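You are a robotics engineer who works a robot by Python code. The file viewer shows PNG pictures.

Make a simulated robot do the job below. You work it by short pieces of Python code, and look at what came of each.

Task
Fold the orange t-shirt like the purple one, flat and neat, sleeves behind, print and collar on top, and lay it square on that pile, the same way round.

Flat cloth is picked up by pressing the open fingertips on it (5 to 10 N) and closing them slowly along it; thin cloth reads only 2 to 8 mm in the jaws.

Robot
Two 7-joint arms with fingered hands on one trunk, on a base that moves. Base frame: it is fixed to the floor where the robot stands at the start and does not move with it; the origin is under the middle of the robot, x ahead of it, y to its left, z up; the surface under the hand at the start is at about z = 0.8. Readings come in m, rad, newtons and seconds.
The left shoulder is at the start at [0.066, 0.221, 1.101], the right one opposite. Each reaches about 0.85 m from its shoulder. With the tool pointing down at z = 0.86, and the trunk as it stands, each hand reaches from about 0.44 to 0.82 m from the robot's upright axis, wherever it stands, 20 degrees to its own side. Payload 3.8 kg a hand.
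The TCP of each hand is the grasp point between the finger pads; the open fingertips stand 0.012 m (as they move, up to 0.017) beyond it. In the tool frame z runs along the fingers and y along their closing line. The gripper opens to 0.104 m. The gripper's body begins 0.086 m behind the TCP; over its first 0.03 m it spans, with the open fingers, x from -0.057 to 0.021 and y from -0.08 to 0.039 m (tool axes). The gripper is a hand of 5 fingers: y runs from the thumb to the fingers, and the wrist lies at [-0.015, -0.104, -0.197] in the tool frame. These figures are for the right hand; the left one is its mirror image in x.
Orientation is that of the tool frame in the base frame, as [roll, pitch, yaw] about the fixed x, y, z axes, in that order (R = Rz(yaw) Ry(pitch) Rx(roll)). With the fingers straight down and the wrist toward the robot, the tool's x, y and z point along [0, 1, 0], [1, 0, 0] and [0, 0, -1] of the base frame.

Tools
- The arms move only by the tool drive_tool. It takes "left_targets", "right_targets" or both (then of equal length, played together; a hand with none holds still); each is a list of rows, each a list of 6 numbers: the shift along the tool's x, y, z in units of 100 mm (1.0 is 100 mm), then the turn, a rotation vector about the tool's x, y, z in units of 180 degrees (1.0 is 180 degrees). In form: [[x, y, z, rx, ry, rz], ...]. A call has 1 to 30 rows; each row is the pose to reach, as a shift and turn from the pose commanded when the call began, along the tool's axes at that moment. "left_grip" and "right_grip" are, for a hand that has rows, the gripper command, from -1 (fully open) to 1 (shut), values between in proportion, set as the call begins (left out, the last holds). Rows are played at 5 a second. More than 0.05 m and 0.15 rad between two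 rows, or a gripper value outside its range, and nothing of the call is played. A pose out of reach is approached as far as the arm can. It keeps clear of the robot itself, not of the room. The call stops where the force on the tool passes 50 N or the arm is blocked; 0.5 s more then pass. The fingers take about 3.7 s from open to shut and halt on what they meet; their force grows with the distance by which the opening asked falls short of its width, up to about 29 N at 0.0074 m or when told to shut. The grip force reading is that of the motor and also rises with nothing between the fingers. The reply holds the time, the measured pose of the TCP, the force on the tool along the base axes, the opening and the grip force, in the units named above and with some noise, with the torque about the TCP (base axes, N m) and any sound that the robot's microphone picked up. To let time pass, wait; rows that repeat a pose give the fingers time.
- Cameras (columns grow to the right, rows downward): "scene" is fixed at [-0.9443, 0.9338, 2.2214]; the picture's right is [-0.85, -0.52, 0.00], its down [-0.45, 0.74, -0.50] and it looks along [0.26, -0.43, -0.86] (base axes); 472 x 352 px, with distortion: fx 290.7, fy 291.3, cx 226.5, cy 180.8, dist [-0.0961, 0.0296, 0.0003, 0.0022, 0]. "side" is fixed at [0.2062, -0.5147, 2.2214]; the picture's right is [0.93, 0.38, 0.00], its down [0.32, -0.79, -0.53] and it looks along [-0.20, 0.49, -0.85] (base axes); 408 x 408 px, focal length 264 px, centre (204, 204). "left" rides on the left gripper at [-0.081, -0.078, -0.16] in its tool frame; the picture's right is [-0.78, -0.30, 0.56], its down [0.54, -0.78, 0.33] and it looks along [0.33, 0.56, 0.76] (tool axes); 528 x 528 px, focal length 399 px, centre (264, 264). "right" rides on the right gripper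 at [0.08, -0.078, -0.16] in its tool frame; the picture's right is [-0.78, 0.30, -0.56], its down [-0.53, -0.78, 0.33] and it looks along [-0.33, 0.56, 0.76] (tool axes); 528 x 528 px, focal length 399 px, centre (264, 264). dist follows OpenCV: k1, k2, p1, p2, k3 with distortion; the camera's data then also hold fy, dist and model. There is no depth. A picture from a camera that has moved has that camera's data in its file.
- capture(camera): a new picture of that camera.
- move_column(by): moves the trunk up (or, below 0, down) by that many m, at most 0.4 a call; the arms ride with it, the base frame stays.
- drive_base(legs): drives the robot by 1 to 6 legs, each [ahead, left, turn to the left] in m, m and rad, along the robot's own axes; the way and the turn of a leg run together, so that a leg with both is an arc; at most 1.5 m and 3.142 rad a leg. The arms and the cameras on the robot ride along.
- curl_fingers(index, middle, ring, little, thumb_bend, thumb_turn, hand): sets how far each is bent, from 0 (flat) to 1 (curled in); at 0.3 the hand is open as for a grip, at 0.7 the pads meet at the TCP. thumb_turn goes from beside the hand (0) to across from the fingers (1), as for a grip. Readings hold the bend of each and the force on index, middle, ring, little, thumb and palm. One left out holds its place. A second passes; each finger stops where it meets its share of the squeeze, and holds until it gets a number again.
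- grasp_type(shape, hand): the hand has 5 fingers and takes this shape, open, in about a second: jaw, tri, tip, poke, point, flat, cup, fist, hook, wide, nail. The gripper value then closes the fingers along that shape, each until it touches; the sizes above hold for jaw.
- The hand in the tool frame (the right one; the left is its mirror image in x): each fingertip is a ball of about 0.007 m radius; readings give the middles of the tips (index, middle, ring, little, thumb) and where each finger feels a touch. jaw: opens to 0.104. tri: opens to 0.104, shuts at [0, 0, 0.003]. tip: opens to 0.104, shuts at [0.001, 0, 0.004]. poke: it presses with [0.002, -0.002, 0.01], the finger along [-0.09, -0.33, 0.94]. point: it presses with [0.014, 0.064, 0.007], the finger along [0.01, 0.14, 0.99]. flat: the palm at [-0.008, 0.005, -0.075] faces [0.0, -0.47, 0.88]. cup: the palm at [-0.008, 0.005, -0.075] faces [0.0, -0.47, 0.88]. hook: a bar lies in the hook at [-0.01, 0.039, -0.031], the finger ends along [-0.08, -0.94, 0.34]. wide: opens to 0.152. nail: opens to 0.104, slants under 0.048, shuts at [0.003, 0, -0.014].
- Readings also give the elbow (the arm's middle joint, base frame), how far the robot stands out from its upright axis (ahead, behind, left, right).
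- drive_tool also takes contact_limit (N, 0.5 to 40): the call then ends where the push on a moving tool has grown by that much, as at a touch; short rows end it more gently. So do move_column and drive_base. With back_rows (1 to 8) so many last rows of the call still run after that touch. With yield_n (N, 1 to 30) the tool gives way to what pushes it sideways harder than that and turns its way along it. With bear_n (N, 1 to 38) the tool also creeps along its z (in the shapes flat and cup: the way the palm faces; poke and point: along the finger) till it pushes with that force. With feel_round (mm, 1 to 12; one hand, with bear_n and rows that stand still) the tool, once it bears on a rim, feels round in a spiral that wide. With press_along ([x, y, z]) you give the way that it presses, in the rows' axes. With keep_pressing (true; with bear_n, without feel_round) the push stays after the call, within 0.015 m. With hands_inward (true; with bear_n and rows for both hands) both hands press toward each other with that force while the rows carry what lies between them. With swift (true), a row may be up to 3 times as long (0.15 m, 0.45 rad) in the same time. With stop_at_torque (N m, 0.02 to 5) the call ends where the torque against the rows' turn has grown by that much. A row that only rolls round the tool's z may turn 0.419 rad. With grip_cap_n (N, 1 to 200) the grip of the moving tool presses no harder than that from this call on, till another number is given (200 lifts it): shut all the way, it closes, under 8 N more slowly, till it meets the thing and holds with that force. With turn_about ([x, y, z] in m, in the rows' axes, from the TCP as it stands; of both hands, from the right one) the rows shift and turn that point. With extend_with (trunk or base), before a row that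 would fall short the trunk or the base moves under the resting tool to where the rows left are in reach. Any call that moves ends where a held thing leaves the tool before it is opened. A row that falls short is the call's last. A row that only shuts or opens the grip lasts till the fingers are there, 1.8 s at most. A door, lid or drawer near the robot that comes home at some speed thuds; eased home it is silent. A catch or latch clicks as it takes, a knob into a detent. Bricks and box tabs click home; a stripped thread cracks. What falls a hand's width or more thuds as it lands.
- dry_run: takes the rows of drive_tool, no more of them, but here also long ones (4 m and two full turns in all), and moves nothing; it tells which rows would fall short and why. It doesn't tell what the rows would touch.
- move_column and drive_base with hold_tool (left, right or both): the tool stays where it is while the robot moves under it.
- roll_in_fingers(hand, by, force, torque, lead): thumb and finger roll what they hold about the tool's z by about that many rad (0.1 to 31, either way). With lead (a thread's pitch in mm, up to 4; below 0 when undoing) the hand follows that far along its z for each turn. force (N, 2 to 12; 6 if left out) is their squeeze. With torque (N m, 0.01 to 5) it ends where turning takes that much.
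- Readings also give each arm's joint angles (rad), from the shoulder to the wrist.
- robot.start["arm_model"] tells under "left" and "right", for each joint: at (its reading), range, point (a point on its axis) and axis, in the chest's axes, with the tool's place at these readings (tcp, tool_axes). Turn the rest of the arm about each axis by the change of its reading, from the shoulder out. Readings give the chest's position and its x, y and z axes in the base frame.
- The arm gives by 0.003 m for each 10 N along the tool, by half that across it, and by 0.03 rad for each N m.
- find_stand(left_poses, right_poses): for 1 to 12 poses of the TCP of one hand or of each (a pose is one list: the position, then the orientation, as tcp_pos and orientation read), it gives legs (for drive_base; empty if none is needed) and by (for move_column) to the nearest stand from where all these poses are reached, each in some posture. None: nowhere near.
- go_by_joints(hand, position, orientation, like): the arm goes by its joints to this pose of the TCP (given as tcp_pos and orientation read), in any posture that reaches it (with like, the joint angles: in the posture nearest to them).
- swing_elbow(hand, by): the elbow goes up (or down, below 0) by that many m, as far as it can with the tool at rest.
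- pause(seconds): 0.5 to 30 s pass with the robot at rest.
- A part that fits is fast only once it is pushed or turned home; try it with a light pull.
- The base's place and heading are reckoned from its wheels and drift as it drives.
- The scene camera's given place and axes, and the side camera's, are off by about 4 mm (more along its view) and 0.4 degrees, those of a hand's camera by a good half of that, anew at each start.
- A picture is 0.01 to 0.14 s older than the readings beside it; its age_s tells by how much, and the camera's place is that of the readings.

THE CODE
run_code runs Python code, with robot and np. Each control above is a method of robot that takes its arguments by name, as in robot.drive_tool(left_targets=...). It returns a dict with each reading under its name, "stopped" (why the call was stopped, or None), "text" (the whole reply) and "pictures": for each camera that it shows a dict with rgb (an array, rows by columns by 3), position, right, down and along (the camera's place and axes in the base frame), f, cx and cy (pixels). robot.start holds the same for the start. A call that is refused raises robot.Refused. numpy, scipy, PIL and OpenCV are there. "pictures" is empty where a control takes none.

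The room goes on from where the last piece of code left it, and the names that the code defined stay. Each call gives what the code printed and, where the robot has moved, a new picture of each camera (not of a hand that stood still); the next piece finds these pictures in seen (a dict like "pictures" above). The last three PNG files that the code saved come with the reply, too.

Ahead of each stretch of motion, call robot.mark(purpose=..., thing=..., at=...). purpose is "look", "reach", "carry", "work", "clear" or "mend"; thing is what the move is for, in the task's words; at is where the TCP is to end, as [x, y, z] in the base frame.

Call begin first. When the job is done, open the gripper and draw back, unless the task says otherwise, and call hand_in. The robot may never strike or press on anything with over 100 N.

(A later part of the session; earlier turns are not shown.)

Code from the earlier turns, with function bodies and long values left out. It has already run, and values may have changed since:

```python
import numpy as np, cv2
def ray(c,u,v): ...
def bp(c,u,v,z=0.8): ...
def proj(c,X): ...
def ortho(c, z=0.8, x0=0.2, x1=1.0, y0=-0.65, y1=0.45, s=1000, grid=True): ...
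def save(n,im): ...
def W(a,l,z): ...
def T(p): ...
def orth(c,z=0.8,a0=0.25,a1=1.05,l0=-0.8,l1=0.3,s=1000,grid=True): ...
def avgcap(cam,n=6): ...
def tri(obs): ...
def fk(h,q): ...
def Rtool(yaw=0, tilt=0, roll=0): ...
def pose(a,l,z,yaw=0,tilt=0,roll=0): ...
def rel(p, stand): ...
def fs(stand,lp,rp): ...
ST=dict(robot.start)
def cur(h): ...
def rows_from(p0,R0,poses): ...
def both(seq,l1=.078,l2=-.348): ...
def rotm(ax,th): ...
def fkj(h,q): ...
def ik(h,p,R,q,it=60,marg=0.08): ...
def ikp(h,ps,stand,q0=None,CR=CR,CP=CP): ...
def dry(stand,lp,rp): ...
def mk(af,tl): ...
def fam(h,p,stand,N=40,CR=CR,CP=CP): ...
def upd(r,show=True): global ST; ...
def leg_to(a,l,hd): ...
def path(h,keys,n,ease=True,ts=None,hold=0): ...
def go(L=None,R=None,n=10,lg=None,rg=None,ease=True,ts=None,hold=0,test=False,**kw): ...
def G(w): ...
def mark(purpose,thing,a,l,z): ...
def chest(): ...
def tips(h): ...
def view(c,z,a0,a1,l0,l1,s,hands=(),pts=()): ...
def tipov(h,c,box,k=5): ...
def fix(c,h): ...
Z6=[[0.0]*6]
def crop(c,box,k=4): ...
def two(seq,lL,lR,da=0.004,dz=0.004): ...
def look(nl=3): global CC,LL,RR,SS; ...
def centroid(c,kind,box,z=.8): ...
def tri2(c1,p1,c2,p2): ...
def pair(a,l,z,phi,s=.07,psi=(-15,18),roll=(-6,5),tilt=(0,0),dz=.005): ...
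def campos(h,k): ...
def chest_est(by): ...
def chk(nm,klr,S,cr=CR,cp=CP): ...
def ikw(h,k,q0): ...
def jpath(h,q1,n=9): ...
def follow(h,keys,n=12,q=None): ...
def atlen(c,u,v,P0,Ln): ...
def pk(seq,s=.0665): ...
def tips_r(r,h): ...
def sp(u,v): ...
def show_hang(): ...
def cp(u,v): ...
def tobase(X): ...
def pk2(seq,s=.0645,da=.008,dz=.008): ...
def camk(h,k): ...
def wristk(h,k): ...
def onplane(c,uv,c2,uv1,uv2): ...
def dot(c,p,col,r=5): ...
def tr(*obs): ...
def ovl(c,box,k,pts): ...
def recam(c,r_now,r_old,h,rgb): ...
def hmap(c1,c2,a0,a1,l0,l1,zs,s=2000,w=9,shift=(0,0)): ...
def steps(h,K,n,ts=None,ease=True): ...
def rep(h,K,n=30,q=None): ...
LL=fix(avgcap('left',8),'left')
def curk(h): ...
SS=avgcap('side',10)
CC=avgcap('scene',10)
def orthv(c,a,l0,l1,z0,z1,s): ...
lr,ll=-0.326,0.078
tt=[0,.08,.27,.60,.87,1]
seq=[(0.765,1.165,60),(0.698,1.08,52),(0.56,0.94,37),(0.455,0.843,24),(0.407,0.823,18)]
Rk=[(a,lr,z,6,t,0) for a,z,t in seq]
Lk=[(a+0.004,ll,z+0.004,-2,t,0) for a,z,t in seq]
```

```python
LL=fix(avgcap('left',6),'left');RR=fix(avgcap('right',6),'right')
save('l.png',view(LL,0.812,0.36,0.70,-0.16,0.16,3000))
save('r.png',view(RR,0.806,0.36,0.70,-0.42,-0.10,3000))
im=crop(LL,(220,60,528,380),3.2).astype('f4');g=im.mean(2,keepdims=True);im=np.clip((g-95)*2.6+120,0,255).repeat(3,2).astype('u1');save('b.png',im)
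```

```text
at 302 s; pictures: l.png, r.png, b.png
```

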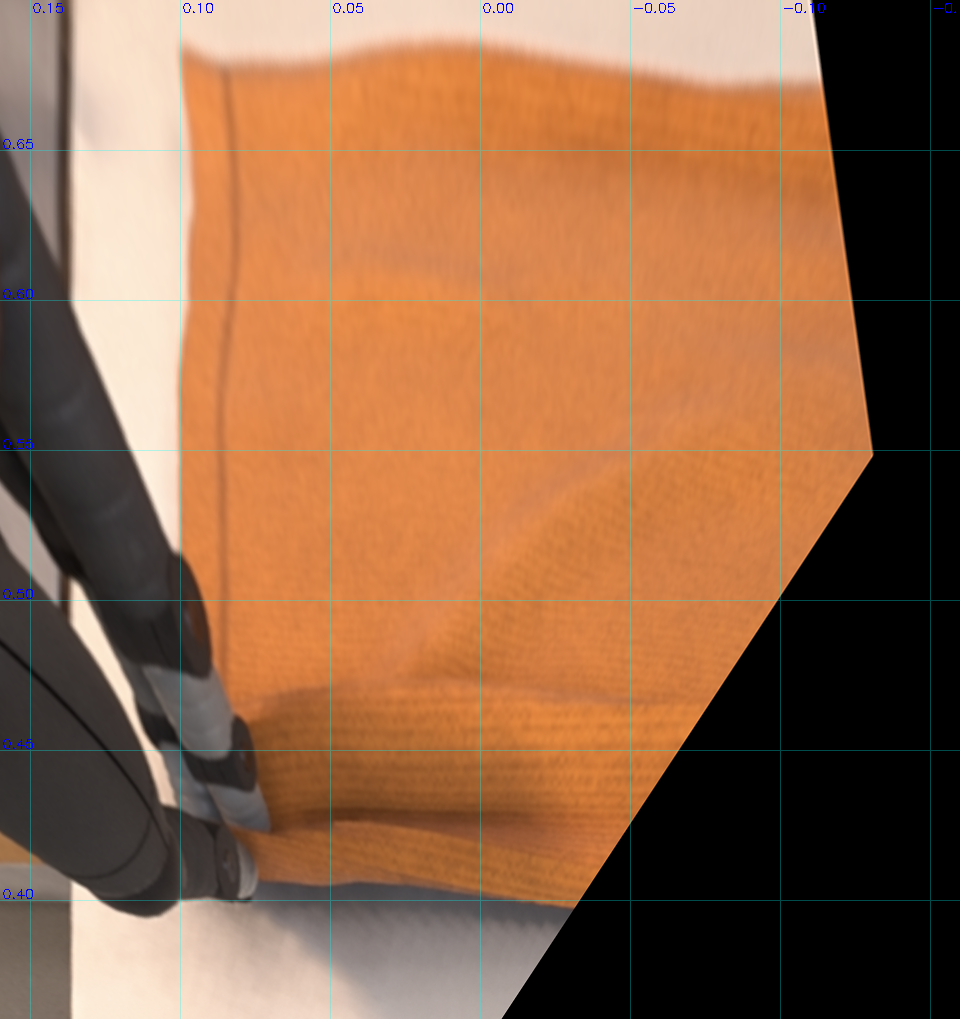

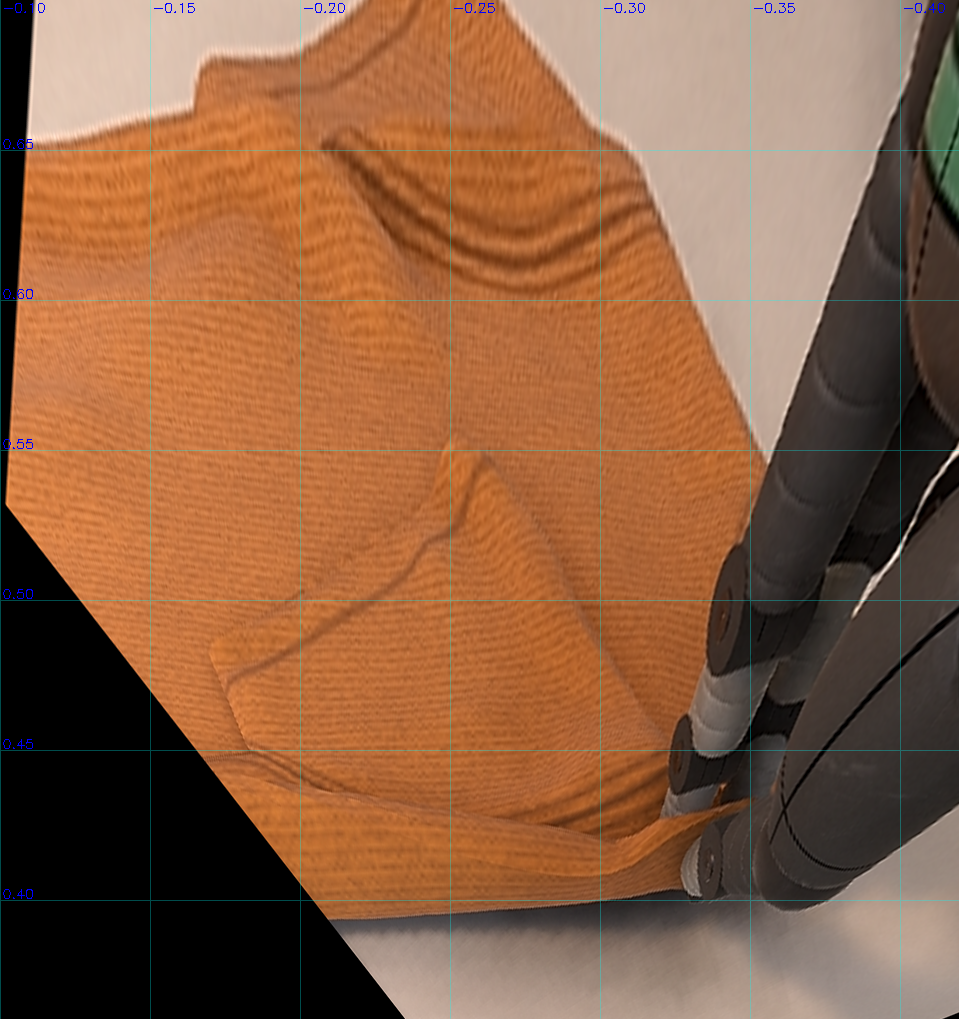

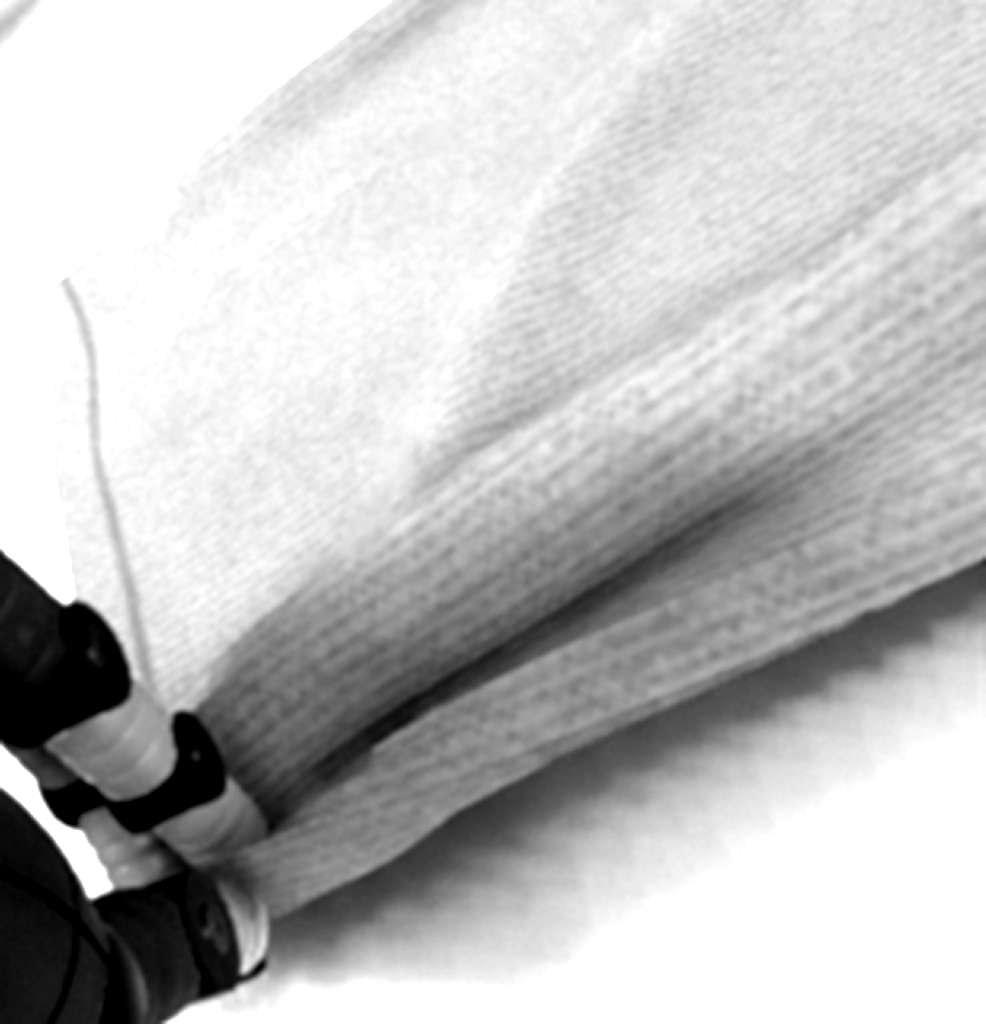

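```python
mark('clear','orange t-shirt: let go of the first fold',0.41,lr,0.89)
r=upd(robot.drive_tool(left_targets=Z6*5,right_targets=Z6*5,left_grip=G(0.044),right_grip=G(0.044)))
seq=[(0.40,0.855,10),(0.43,0.895,4),(0.55,0.905,0)]
Rk=[(0.40,lr,0.855,5,10,0),(0.43,-0.32,0.895,4,4,0),(0.58,-0.285,0.905,3,0,0)]
Lk=[(0.404,ll,0.859,-2,10,0),(0.43,ll,0.899,-1,4,0),(0.56,0.075,0.905,0,0,0)]
mark('reach','orange t-shirt: far sleeve and far hem corner',0.70,-0.25,0.81)
r=go(L=Lk,R=Rk,n=14,ts=[0,.28,.52,1],lg=G(0.04),rg=G(0.04))
look()
save('l.png',view(LL,0.806,0.36,0.74,-0.16,0.16,2700))
save('r.png',view(RR,0.802,0.42,0.80,-0.42,-0.10,2700))
save('s.png',view(SS,0.805,0.28,0.85,-0.48,0.2,1500))
```

```text
t 303.9 stopped None
  left tcp [0.4119 0.0784 0.8265] F [0.1, -0.3, 0.0] open 0.0453 gf 0.1 elb [0.13 0.4  1.  ] q [ 1.84  1.22 -1.64  2.48  0.52 -1.26  1.42] ff [0.1, 0.0, 0.0, 0.1, 0.0, 0.0]
  right tcp [ 0.4068 -0.3277  0.8234] F [0.2, -0.5, -0.4] open 0.0434 gf 0.1 elb [ 0.02 -0.6   1.01] q [ 1.73  1.59 -1.55  2.48  0.63 -0.9   1.12] ff [0.1, 0.1, 0.0, 0.1, 0.0, 0.0]
  base [-0.102 -0.083] 0.1 chest [-0.041 -0.082  1.023]
t 307.2 stopped None
  left tcp [0.5601 0.0738 0.9043] F [-0.1, -0.8, -0.1] open 0.0397 gf 0.0 elb [0.23 0.32 1.04] q [ 2.03  0.76 -1.5   1.62  1.19 -1.32  0.9 ] ff [0.0, 0.0, 0.1, 0.0, 0.0, 0.0]
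  right tcp [ 0.58   -0.2853  0.9046] F [0.0, -0.5, -0.2] open 0.0406 gf 0.0 elb [ 0.22 -0.5   1.03] q [ 1.99  0.82 -1.44  1.53  1.23 -1.27  0.69] ff [0.0, 0.0, 0.0, 0.0, 0.1, 0.0]
  base [-0.102 -0.083] 0.1 chest [-0.04  -0.082  1.022]
at 307 s; pictures: scene, right, left, side, l.png, r.png, s.png
```

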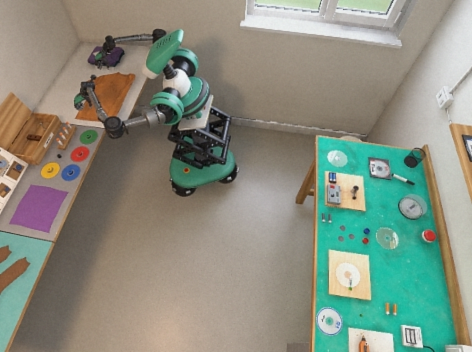

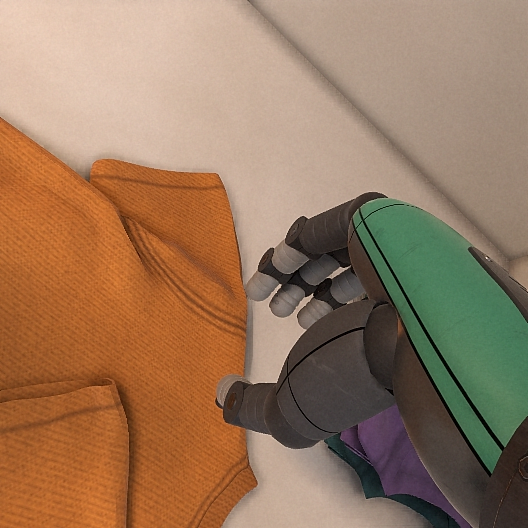

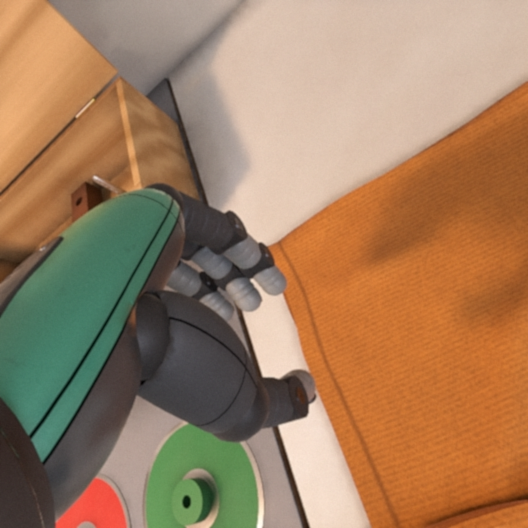

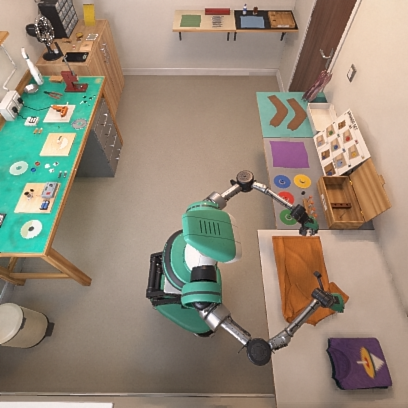

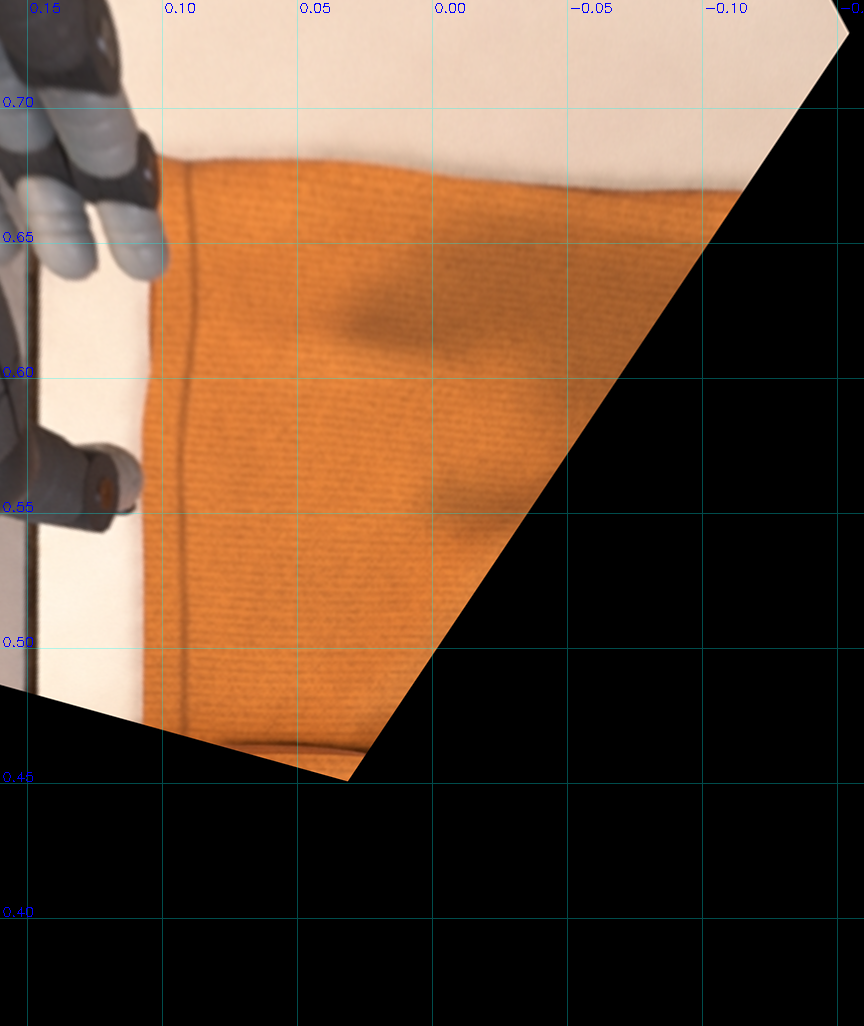

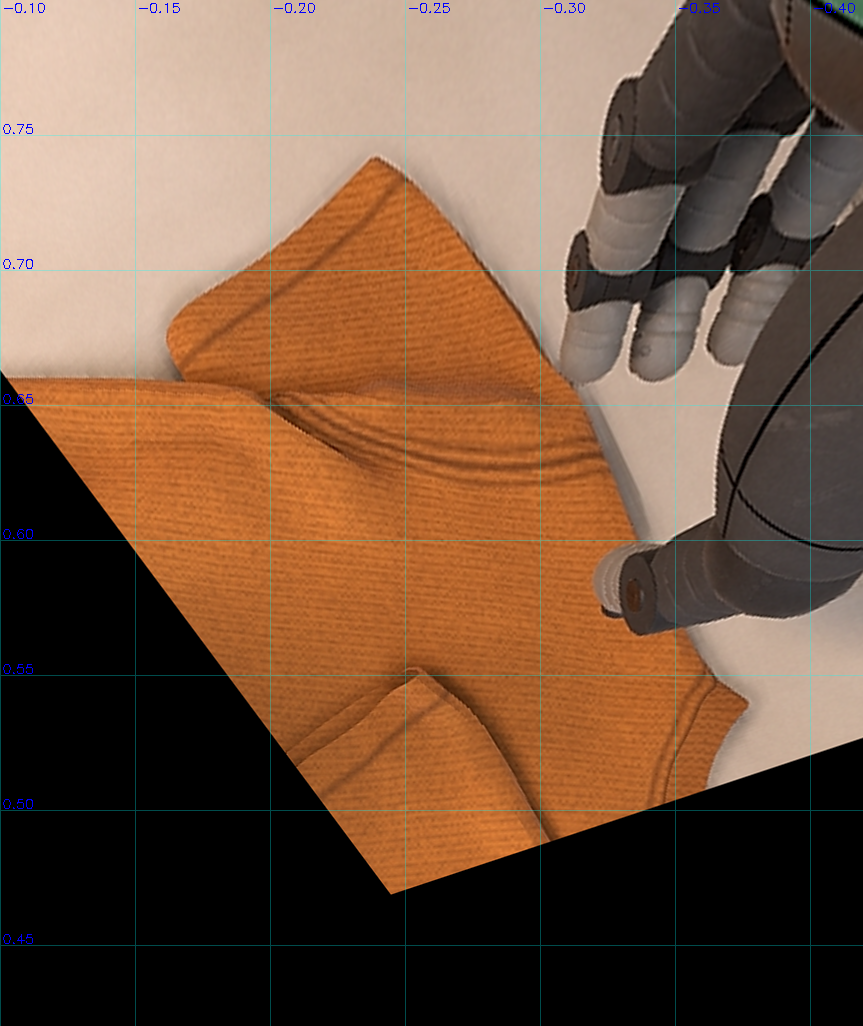

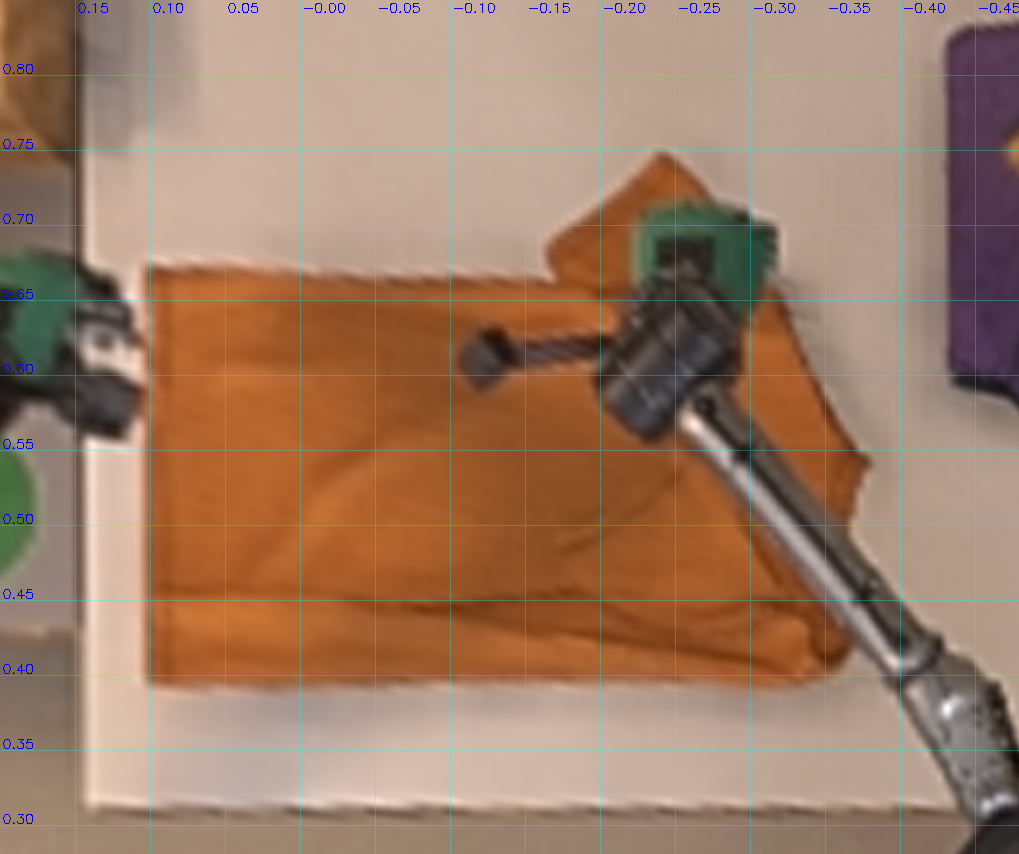

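```python
mark('reach','orange t-shirt: far sleeve and far hem corner',0.698,-0.245,0.808)
Rk=[(0.67,-0.255,0.865,1,0,0),(0.698,-0.245,0.819,0,0,0)];Lk=[(0.635,0.078,0.866,0,0,0),(0.655,0.078,0.825,0,0,0)]
rep('right',Rk+[(0.698,-0.245,0.806,0,0,0)])
r=go(L=Lk,R=Rk,n=10,ts=[0,.62,1],lg=G(0.036))
look()
save('l.png',view(LL,0.808,0.56,0.74,-0.04,0.16,4000,hands=('left',)))
save('r.png',view(RR,0.801,0.60,0.78,-0.34,-0.14,4000,hands=('right',)))
```

```text
right [ 1.85  0.33 -1.49  0.76  1.19 -1.01  0.51] 0.0 elb [ 0.28 -0.37  1.  ] wr [ 0.59 -0.26  1.  ] cam [ 0.62 -0.16  0.97]
t 309.6 stopped None
  left tcp [0.655  0.0786 0.826 ] F [0.1, -0.2, 0.0] open 0.0366 gf 0.1 elb [0.26 0.26 1.02] q [ 1.9   0.52 -1.56  1.14  1.17 -1.07  0.71] ff [0.0, 0.0, 0.0, 0.1, 0.0, 0.1]
  right tcp [ 0.6985 -0.2448  0.8191] F [0.1, -0.4, -0.2] open 0.0406 gf 0.1 elb [ 0.28 -0.37  1.01] q [ 1.86  0.32 -1.48  0.75  1.2  -1.03  0.5 ] ff [0.0, 0.0, 0.1, 0.0, 0.0, 0.0]
  base [-0.102 -0.083] 0.1 chest [-0.041 -0.082  1.023]
at 310 s; pictures: scene, right, left, side, l.png, r.png
```

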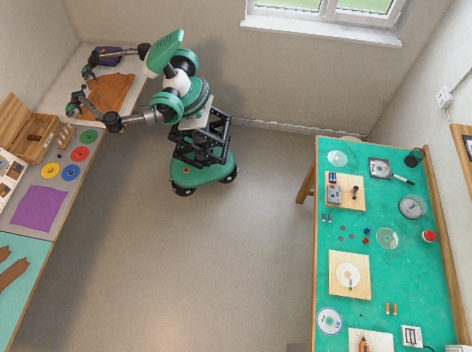

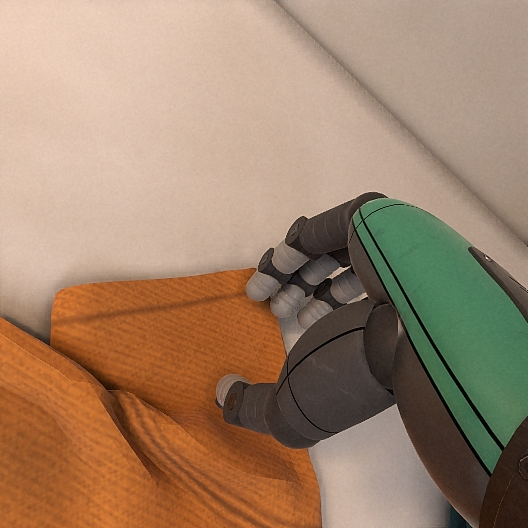

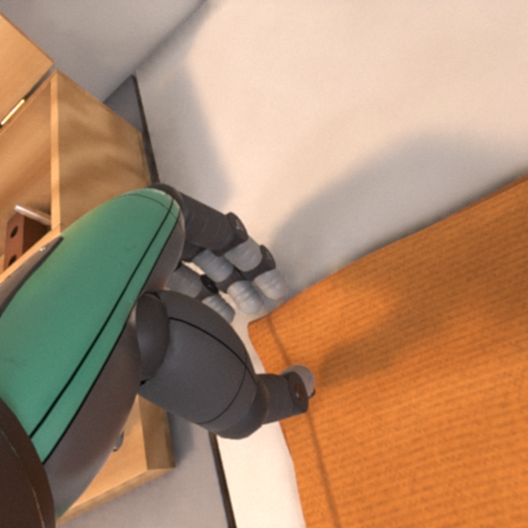

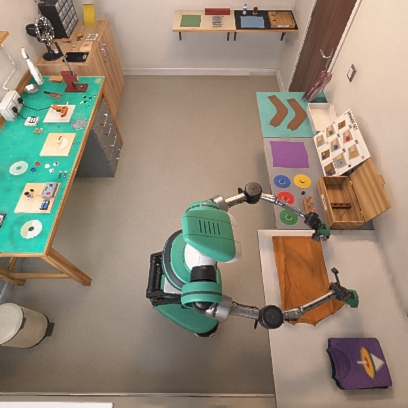

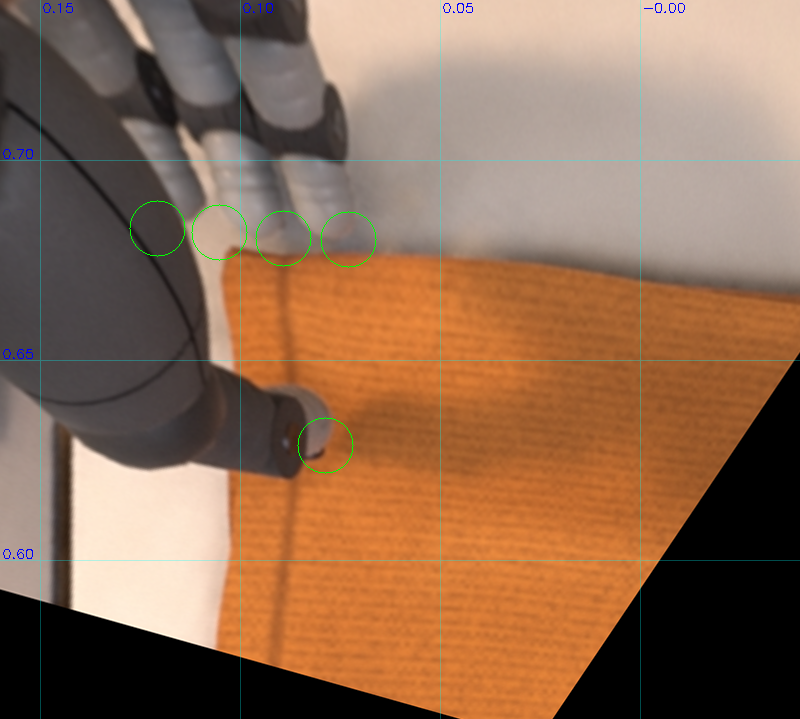

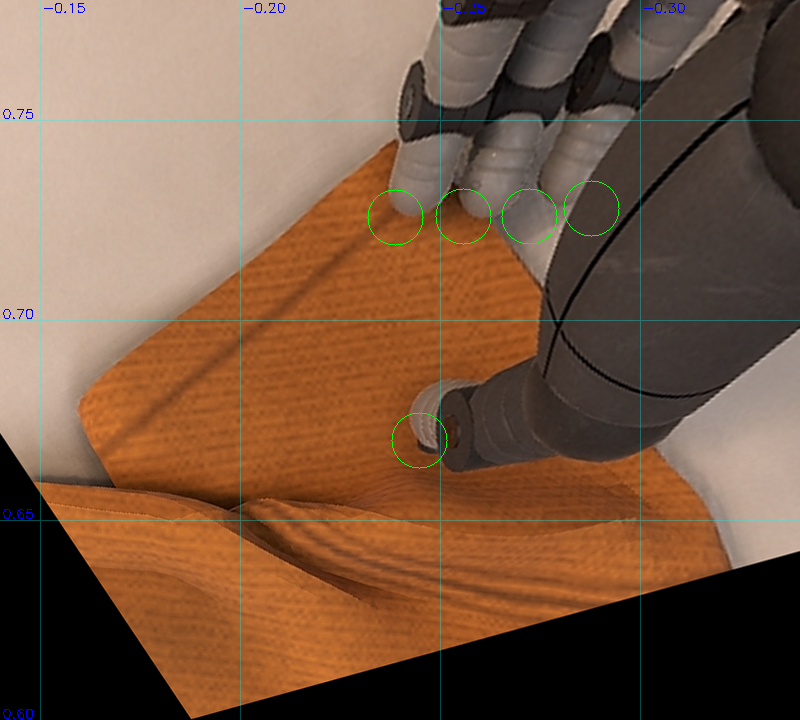

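```python
r=go(L=[(0.651,0.078,0.821,0,0,0)],R=[(0.698,-0.244,0.815,0,0,0)],n=5,ease=False,bear_n=7)
r=upd(robot.drive_tool(left_targets=Z6*8,right_targets=Z6*8,left_grip=1,right_grip=1,bear_n=7))
print(np.round(ST['left_fingertips'],4)[[0,1,4]],np.round(ST['right_fingertips'],4)[[0,1,4]])
look()
save('b.png',np.hstack([crop(LL,(180,220,420,460),3),crop(RR,(100,220,340,460),3)]))
```

```text
t 311.1 stopped None
  left tcp [0.6508 0.0775 0.8135] F [1.1, 0.3, 9.3] open 0.0369 gf 0.1 elb [0.26 0.26 1.01] q [ 1.88  0.53 -1.56  1.15  1.15 -1.06  0.74] ff [0.1, 0.1, 0.0, 0.1, 0.1, 0.1]
  right tcp [ 0.6972 -0.2444  0.8071] F [0.7, -0.6, 9.2] open 0.0409 gf 0.1 elb [ 0.28 -0.37  1.  ] q [ 1.84  0.32 -1.48  0.74  1.18 -1.01  0.51] ff [0.0, 0.1, 0.0, 0.1, 0.0, 0.1]
  base [-0.102 -0.083] 0.1 chest [-0.044 -0.082  1.024]
t 314.8 stopped None
  left tcp [0.6498 0.0773 0.8138] F [-1.4, -0.5, 6.8] open 0.0 gf 29.1 elb [0.26 0.26 1.01] q [ 1.88  0.53 -1.56  1.15  1.15 -1.07  0.73] ff [0.1, 0.0, 0.1, 0.0, 0.1, 0.0]
  right tcp [ 0.6968 -0.244   0.8077] F [-0.7, -1.6, 6.9] open 0.0 gf 28.6 elb [ 0.28 -0.37  1.  ] q [ 1.84  0.32 -1.48  0.75  1.18 -1.01  0.52] ff [0.0, 0.0, 0.1, 0.0, 0.0, 0.0]
  base [-0.102 -0.083] 0.1 chest [-0.043 -0.082  1.023]
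[[-0.0054  0.0038  0.0053]
 [ 0.0099  0.0028  0.0032]
 [ 0.0003 -0.0077  0.0029]] [[ 0.0068  0.0017  0.0043]
 [-0.0072  0.0034  0.0038]
 [ 0.0001 -0.0103  0.0032]]
at 315 s; pictures: scene, right, left, side, b.png
```

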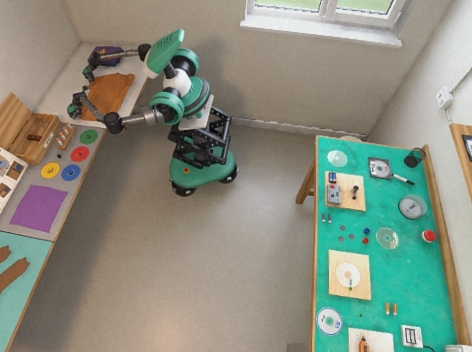

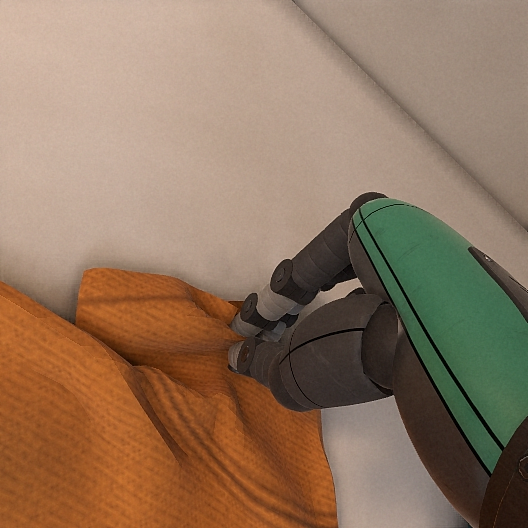

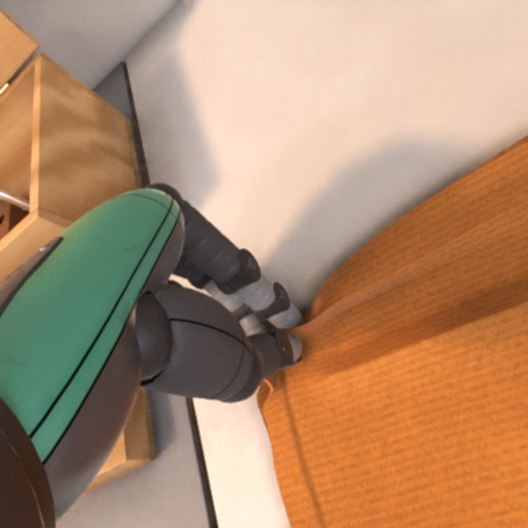

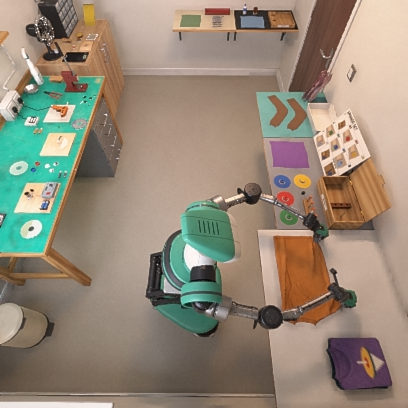

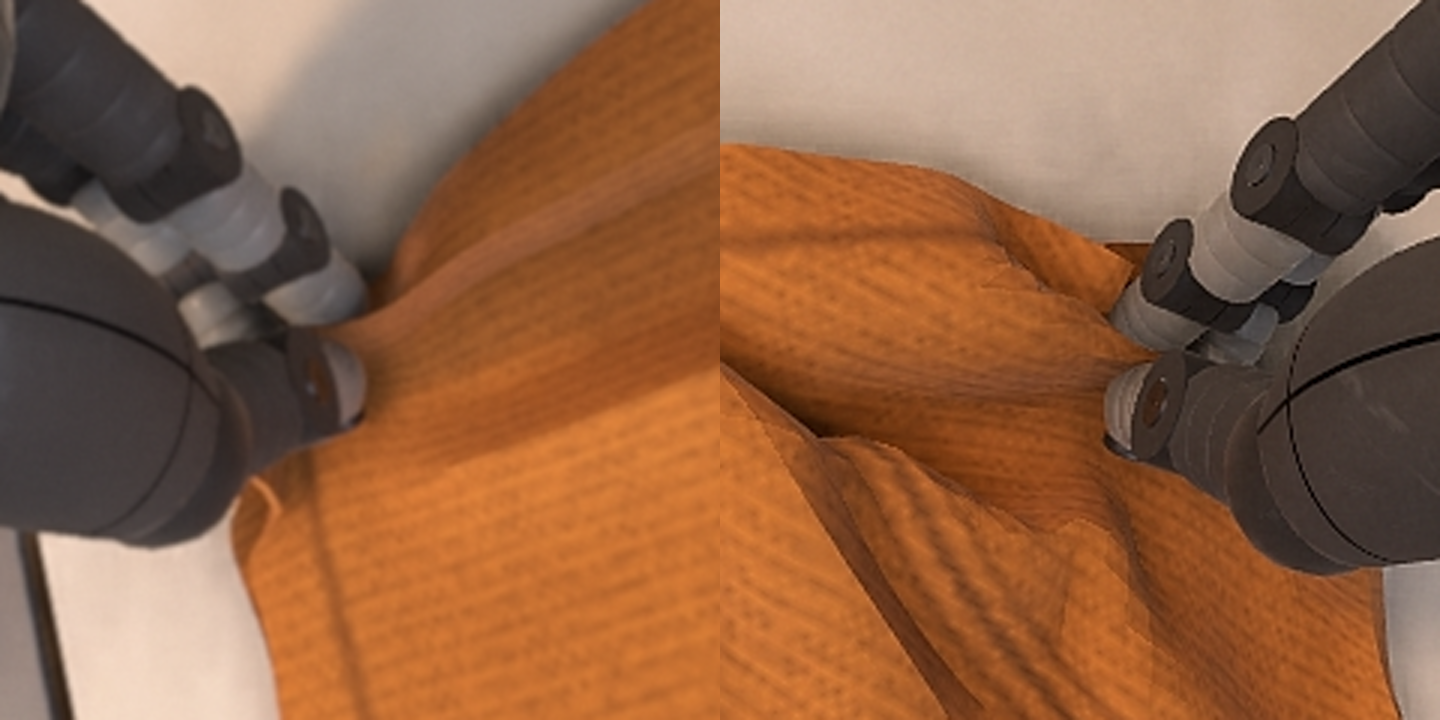

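```python
mark('work','orange t-shirt: fold the second side over',0.49,-0.245,0.838)
Rk=[(0.683,-0.245,0.858,0,2,0),(0.625,-0.246,0.90,0,10,0)];Lk=[(0.644,0.078,0.845,0,4,0),(0.612,0.079,0.87,0,16,0)]
r=go(L=Lk,R=Rk,n=10,ts=[0,.48,1])
look()
save('b.png',np.hstack([LL['rgb'],RR['rgb']]))
save('s.png',view(SS,0.805,0.33,0.80,-0.48,0.2,1500))
```

```text
t 317.3 stopped None
  left tcp [0.6132 0.0784 0.8646] F [0.0, -0.8, -0.2] open 0.0 gf 28.9 elb [0.22 0.32 1.02] q [ 1.91  0.78 -1.55  1.65  0.82 -1.06  1.07] ff [0.1, 0.1, 0.1, 0.0, 0.0, 0.0]
  right tcp [ 0.6261 -0.2459  0.895 ] F [-0.1, -0.1, -0.4] open 0.0 gf 28.7 elb [ 0.24 -0.47  1.03] q [ 1.94  0.7  -1.48  1.49  1.   -1.13  0.88] ff [0.0, 0.0, 0.0, 0.0, 0.0, 0.0]
  base [-0.102 -0.083] 0.1 chest [-0.041 -0.082  1.022]
at 318 s; pictures: scene, right, left, side, b.png, s.png
```

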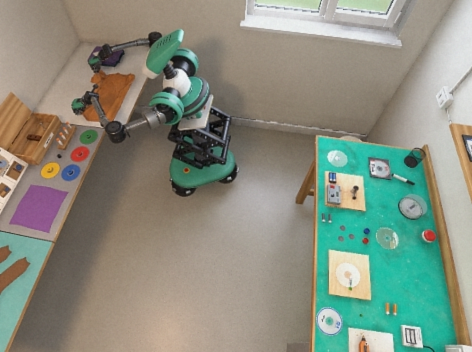

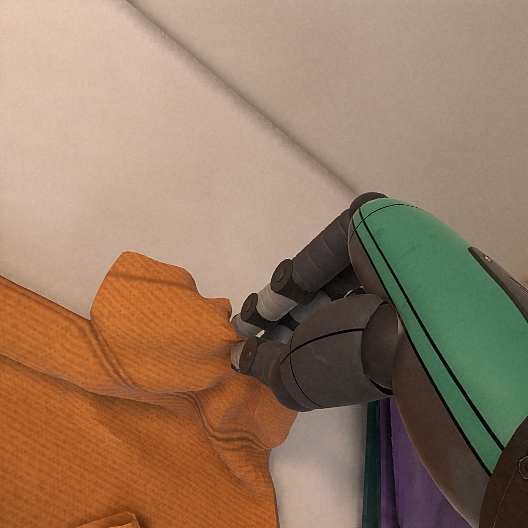

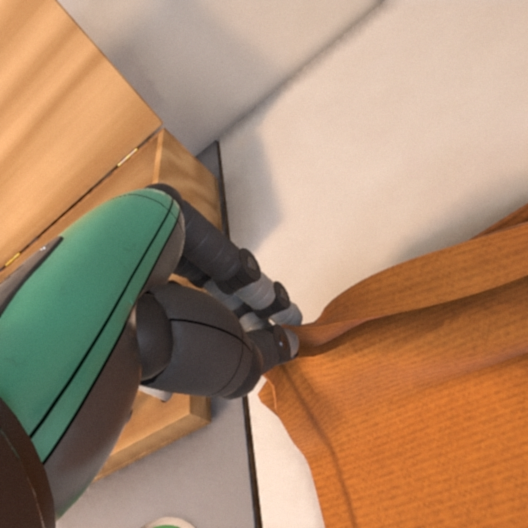

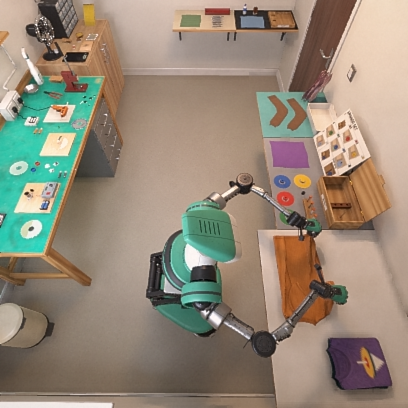

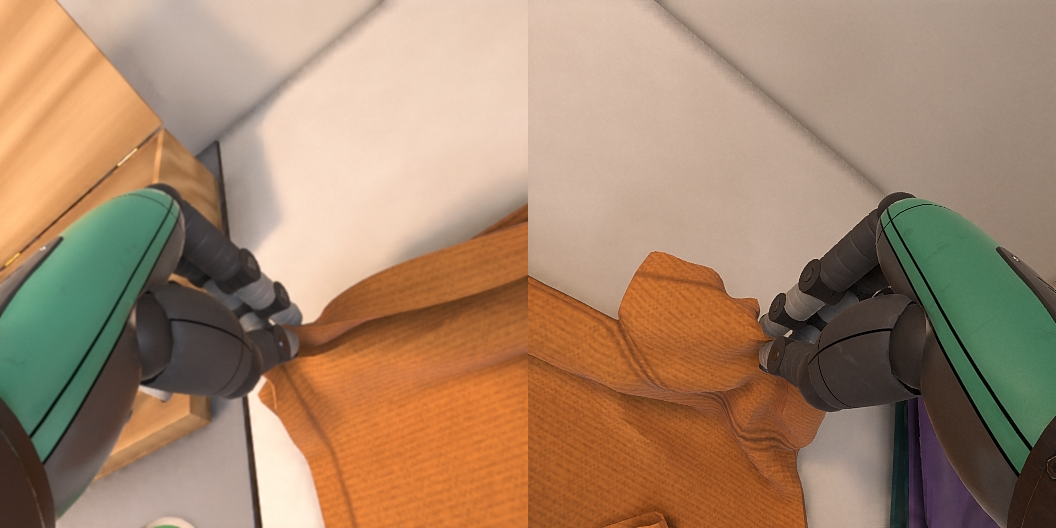

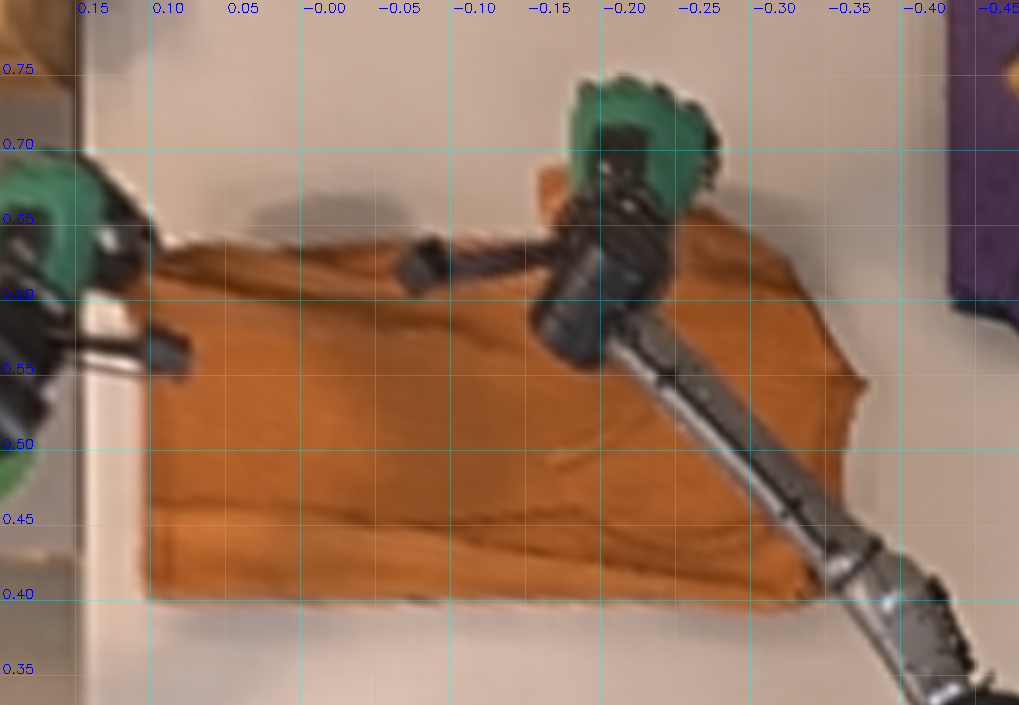

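```python
Rk=[(0.565,-0.249,0.90,0,24,0),(0.52,-0.251,0.878,0,38,0),(0.497,-0.252,0.852,0,47,0)]
Lk=[(0.578,0.080,0.874,0,29,0),(0.552,0.081,0.862,0,40,0),(0.538,0.081,0.846,0,47,0)]
rep('right',Rk);rep('left',Lk)
r=go(L=Lk,R=Rk,n=12,ts=[0,.4,.75,1])
look()
save('b.png',np.hstack([LL['rgb'],RR['rgb']]))
save('s.png',view(SS,0.808,0.33,0.72,-0.45,0.2,1600))
```

```text
right [ 1.61  1.15 -1.64  2.32 -0.25 -1.19  1.69] 0.0002 elb [ 0.14 -0.56  0.97] wr [ 0.28 -0.27  0.91] cam [ 0.33 -0.17  0.9 ]
left [ 1.64  1.05 -1.64  2.16 -0.23 -1.13  1.7 ] 0.0001 elb [0.16 0.38 0.97] wr [0.32 0.1  0.9 ] cam [0.37 0.   0.9 ]
t 320.7 stopped None
  left tcp [0.5384 0.0815 0.8454] F [0.2, -0.7, -0.1] open 0.0 gf 28.9 elb [0.16 0.38 0.97] q [ 1.66  1.05 -1.67  2.16 -0.23 -1.13  1.71] ff [0.0, 0.0, 0.0, 0.0, 0.1, 0.1]
  right tcp [ 0.4969 -0.2512  0.8513] F [-0.1, -0.5, -0.5] open 0.0 gf 29.3 elb [ 0.14 -0.56  0.97] q [ 1.62  1.14 -1.64  2.32 -0.24 -1.19  1.69] ff [0.1, 0.0, 0.1, 0.0, 0.1, 0.1]
  base [-0.102 -0.083] 0.1 chest [-0.041 -0.082  1.023]
at 321 s; pictures: scene, right, left, side, b.png, s.png
```

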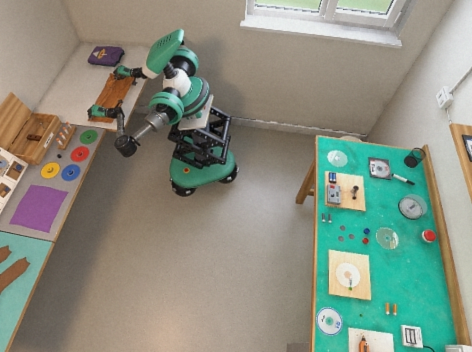

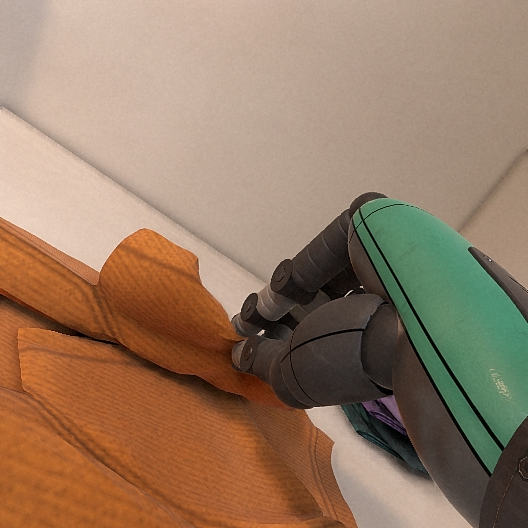

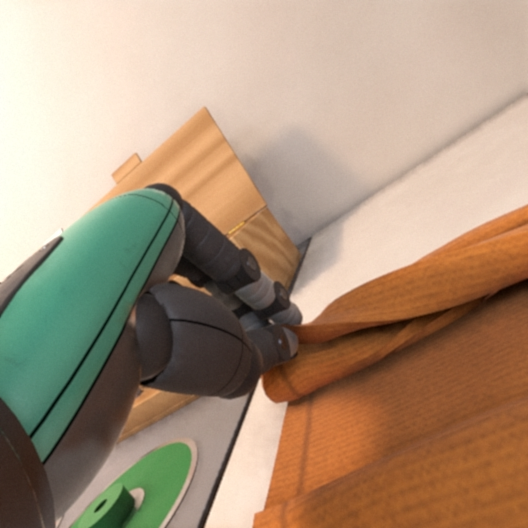

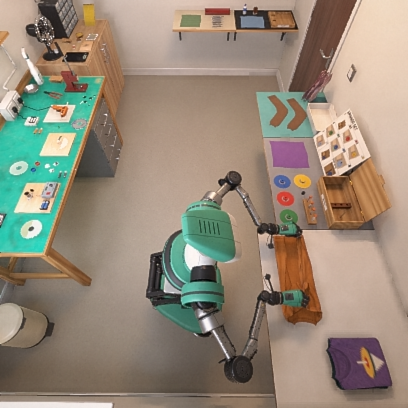

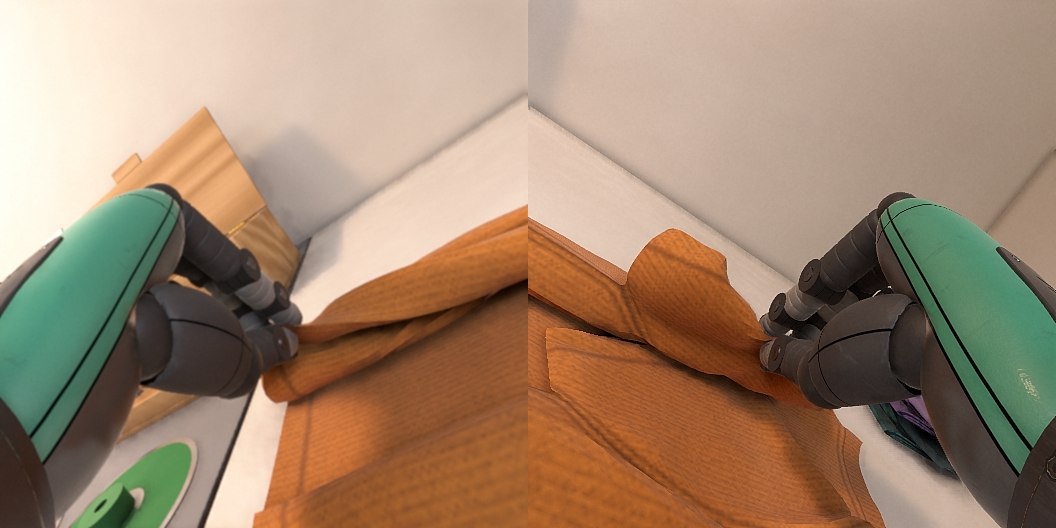

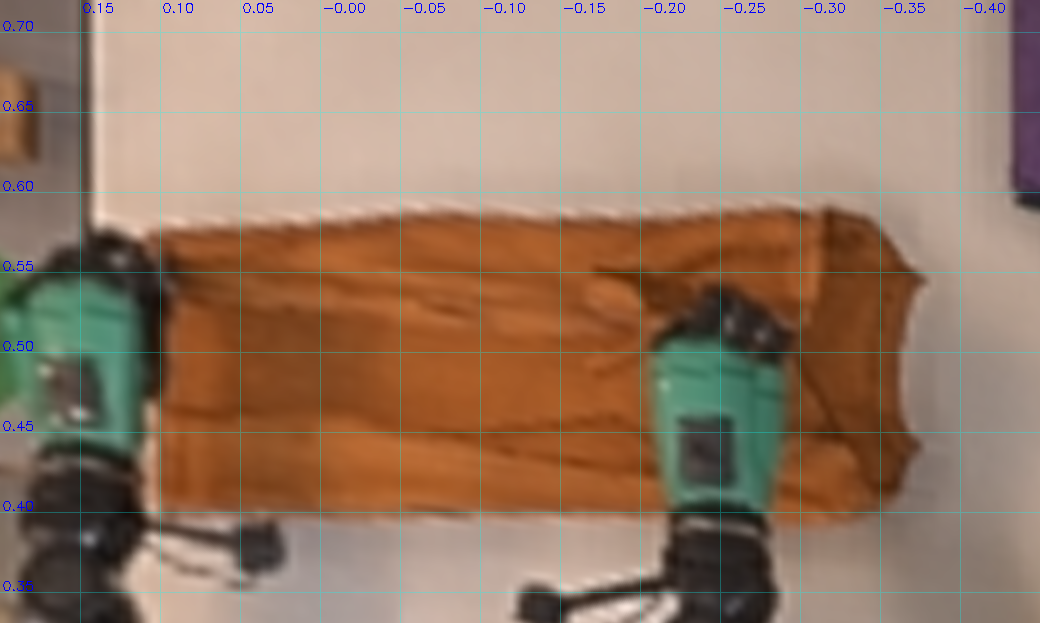

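```python
r=go(L=[(0.535,0.081,0.838,0,45,0)],R=[(0.492,-0.252,0.841,0,45,0)],n=4)
mark('clear','orange t-shirt: let go of the second fold, smoothing its edge',0.45,-0.252,0.89)
r=upd(robot.drive_tool(left_targets=Z6*4,right_targets=Z6*4,left_grip=G(0.022),right_grip=G(0.022)))
look()
save('b.png',np.hstack([LL['rgb'],RR['rgb']]))
save('s.png',view(SS,0.808,0.33,0.72,-0.45,0.2,1600))
```

```text
t 322.3 stopped None
  left tcp [0.5346 0.0811 0.8388] F [0.2, -0.6, 0.1] open 0.0 gf 28.8 elb [0.16 0.38 0.97] q [ 1.66  1.05 -1.67  2.17 -0.2  -1.14  1.7 ] ff [0.0, 0.0, 0.0, 0.1, 0.1, 0.1]
  right tcp [ 0.4927 -0.2521  0.8411] F [-0.2, -0.4, -0.4] open 0.0 gf 28.7 elb [ 0.14 -0.56  0.97] q [ 1.61  1.15 -1.65  2.32 -0.24 -1.19  1.69] ff [0.1, 0.0, 0.0, 0.0, 0.0, 0.1]
  base [-0.102 -0.083] 0.1 chest [-0.041 -0.082  1.023]
t 323.8 stopped None
  left tcp [0.5349 0.0812 0.8385] F [0.1, -0.4, 0.1] open 0.0229 gf 0.1 elb [0.16 0.38 0.97] q [ 1.66  1.04 -1.67  2.16 -0.2  -1.14  1.7 ] ff [0.1, 0.0, 0.0, 0.0, 0.1, 0.0]
  right tcp [ 0.4926 -0.2521  0.8412] F [-0.1, -0.5, -0.4] open 0.0232 gf 0.0 elb [ 0.14 -0.56  0.97] q [ 1.61  1.15 -1.65  2.32 -0.24 -1.19  1.69] ff [0.1, 0.0, 0.0, 0.0, 0.1, 0.1]
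  base [-0.102 -0.083] 0.1 chest [-0.041 -0.082  1.023]
at 324 s; pictures: scene, right, left, side, b.png, s.png
```

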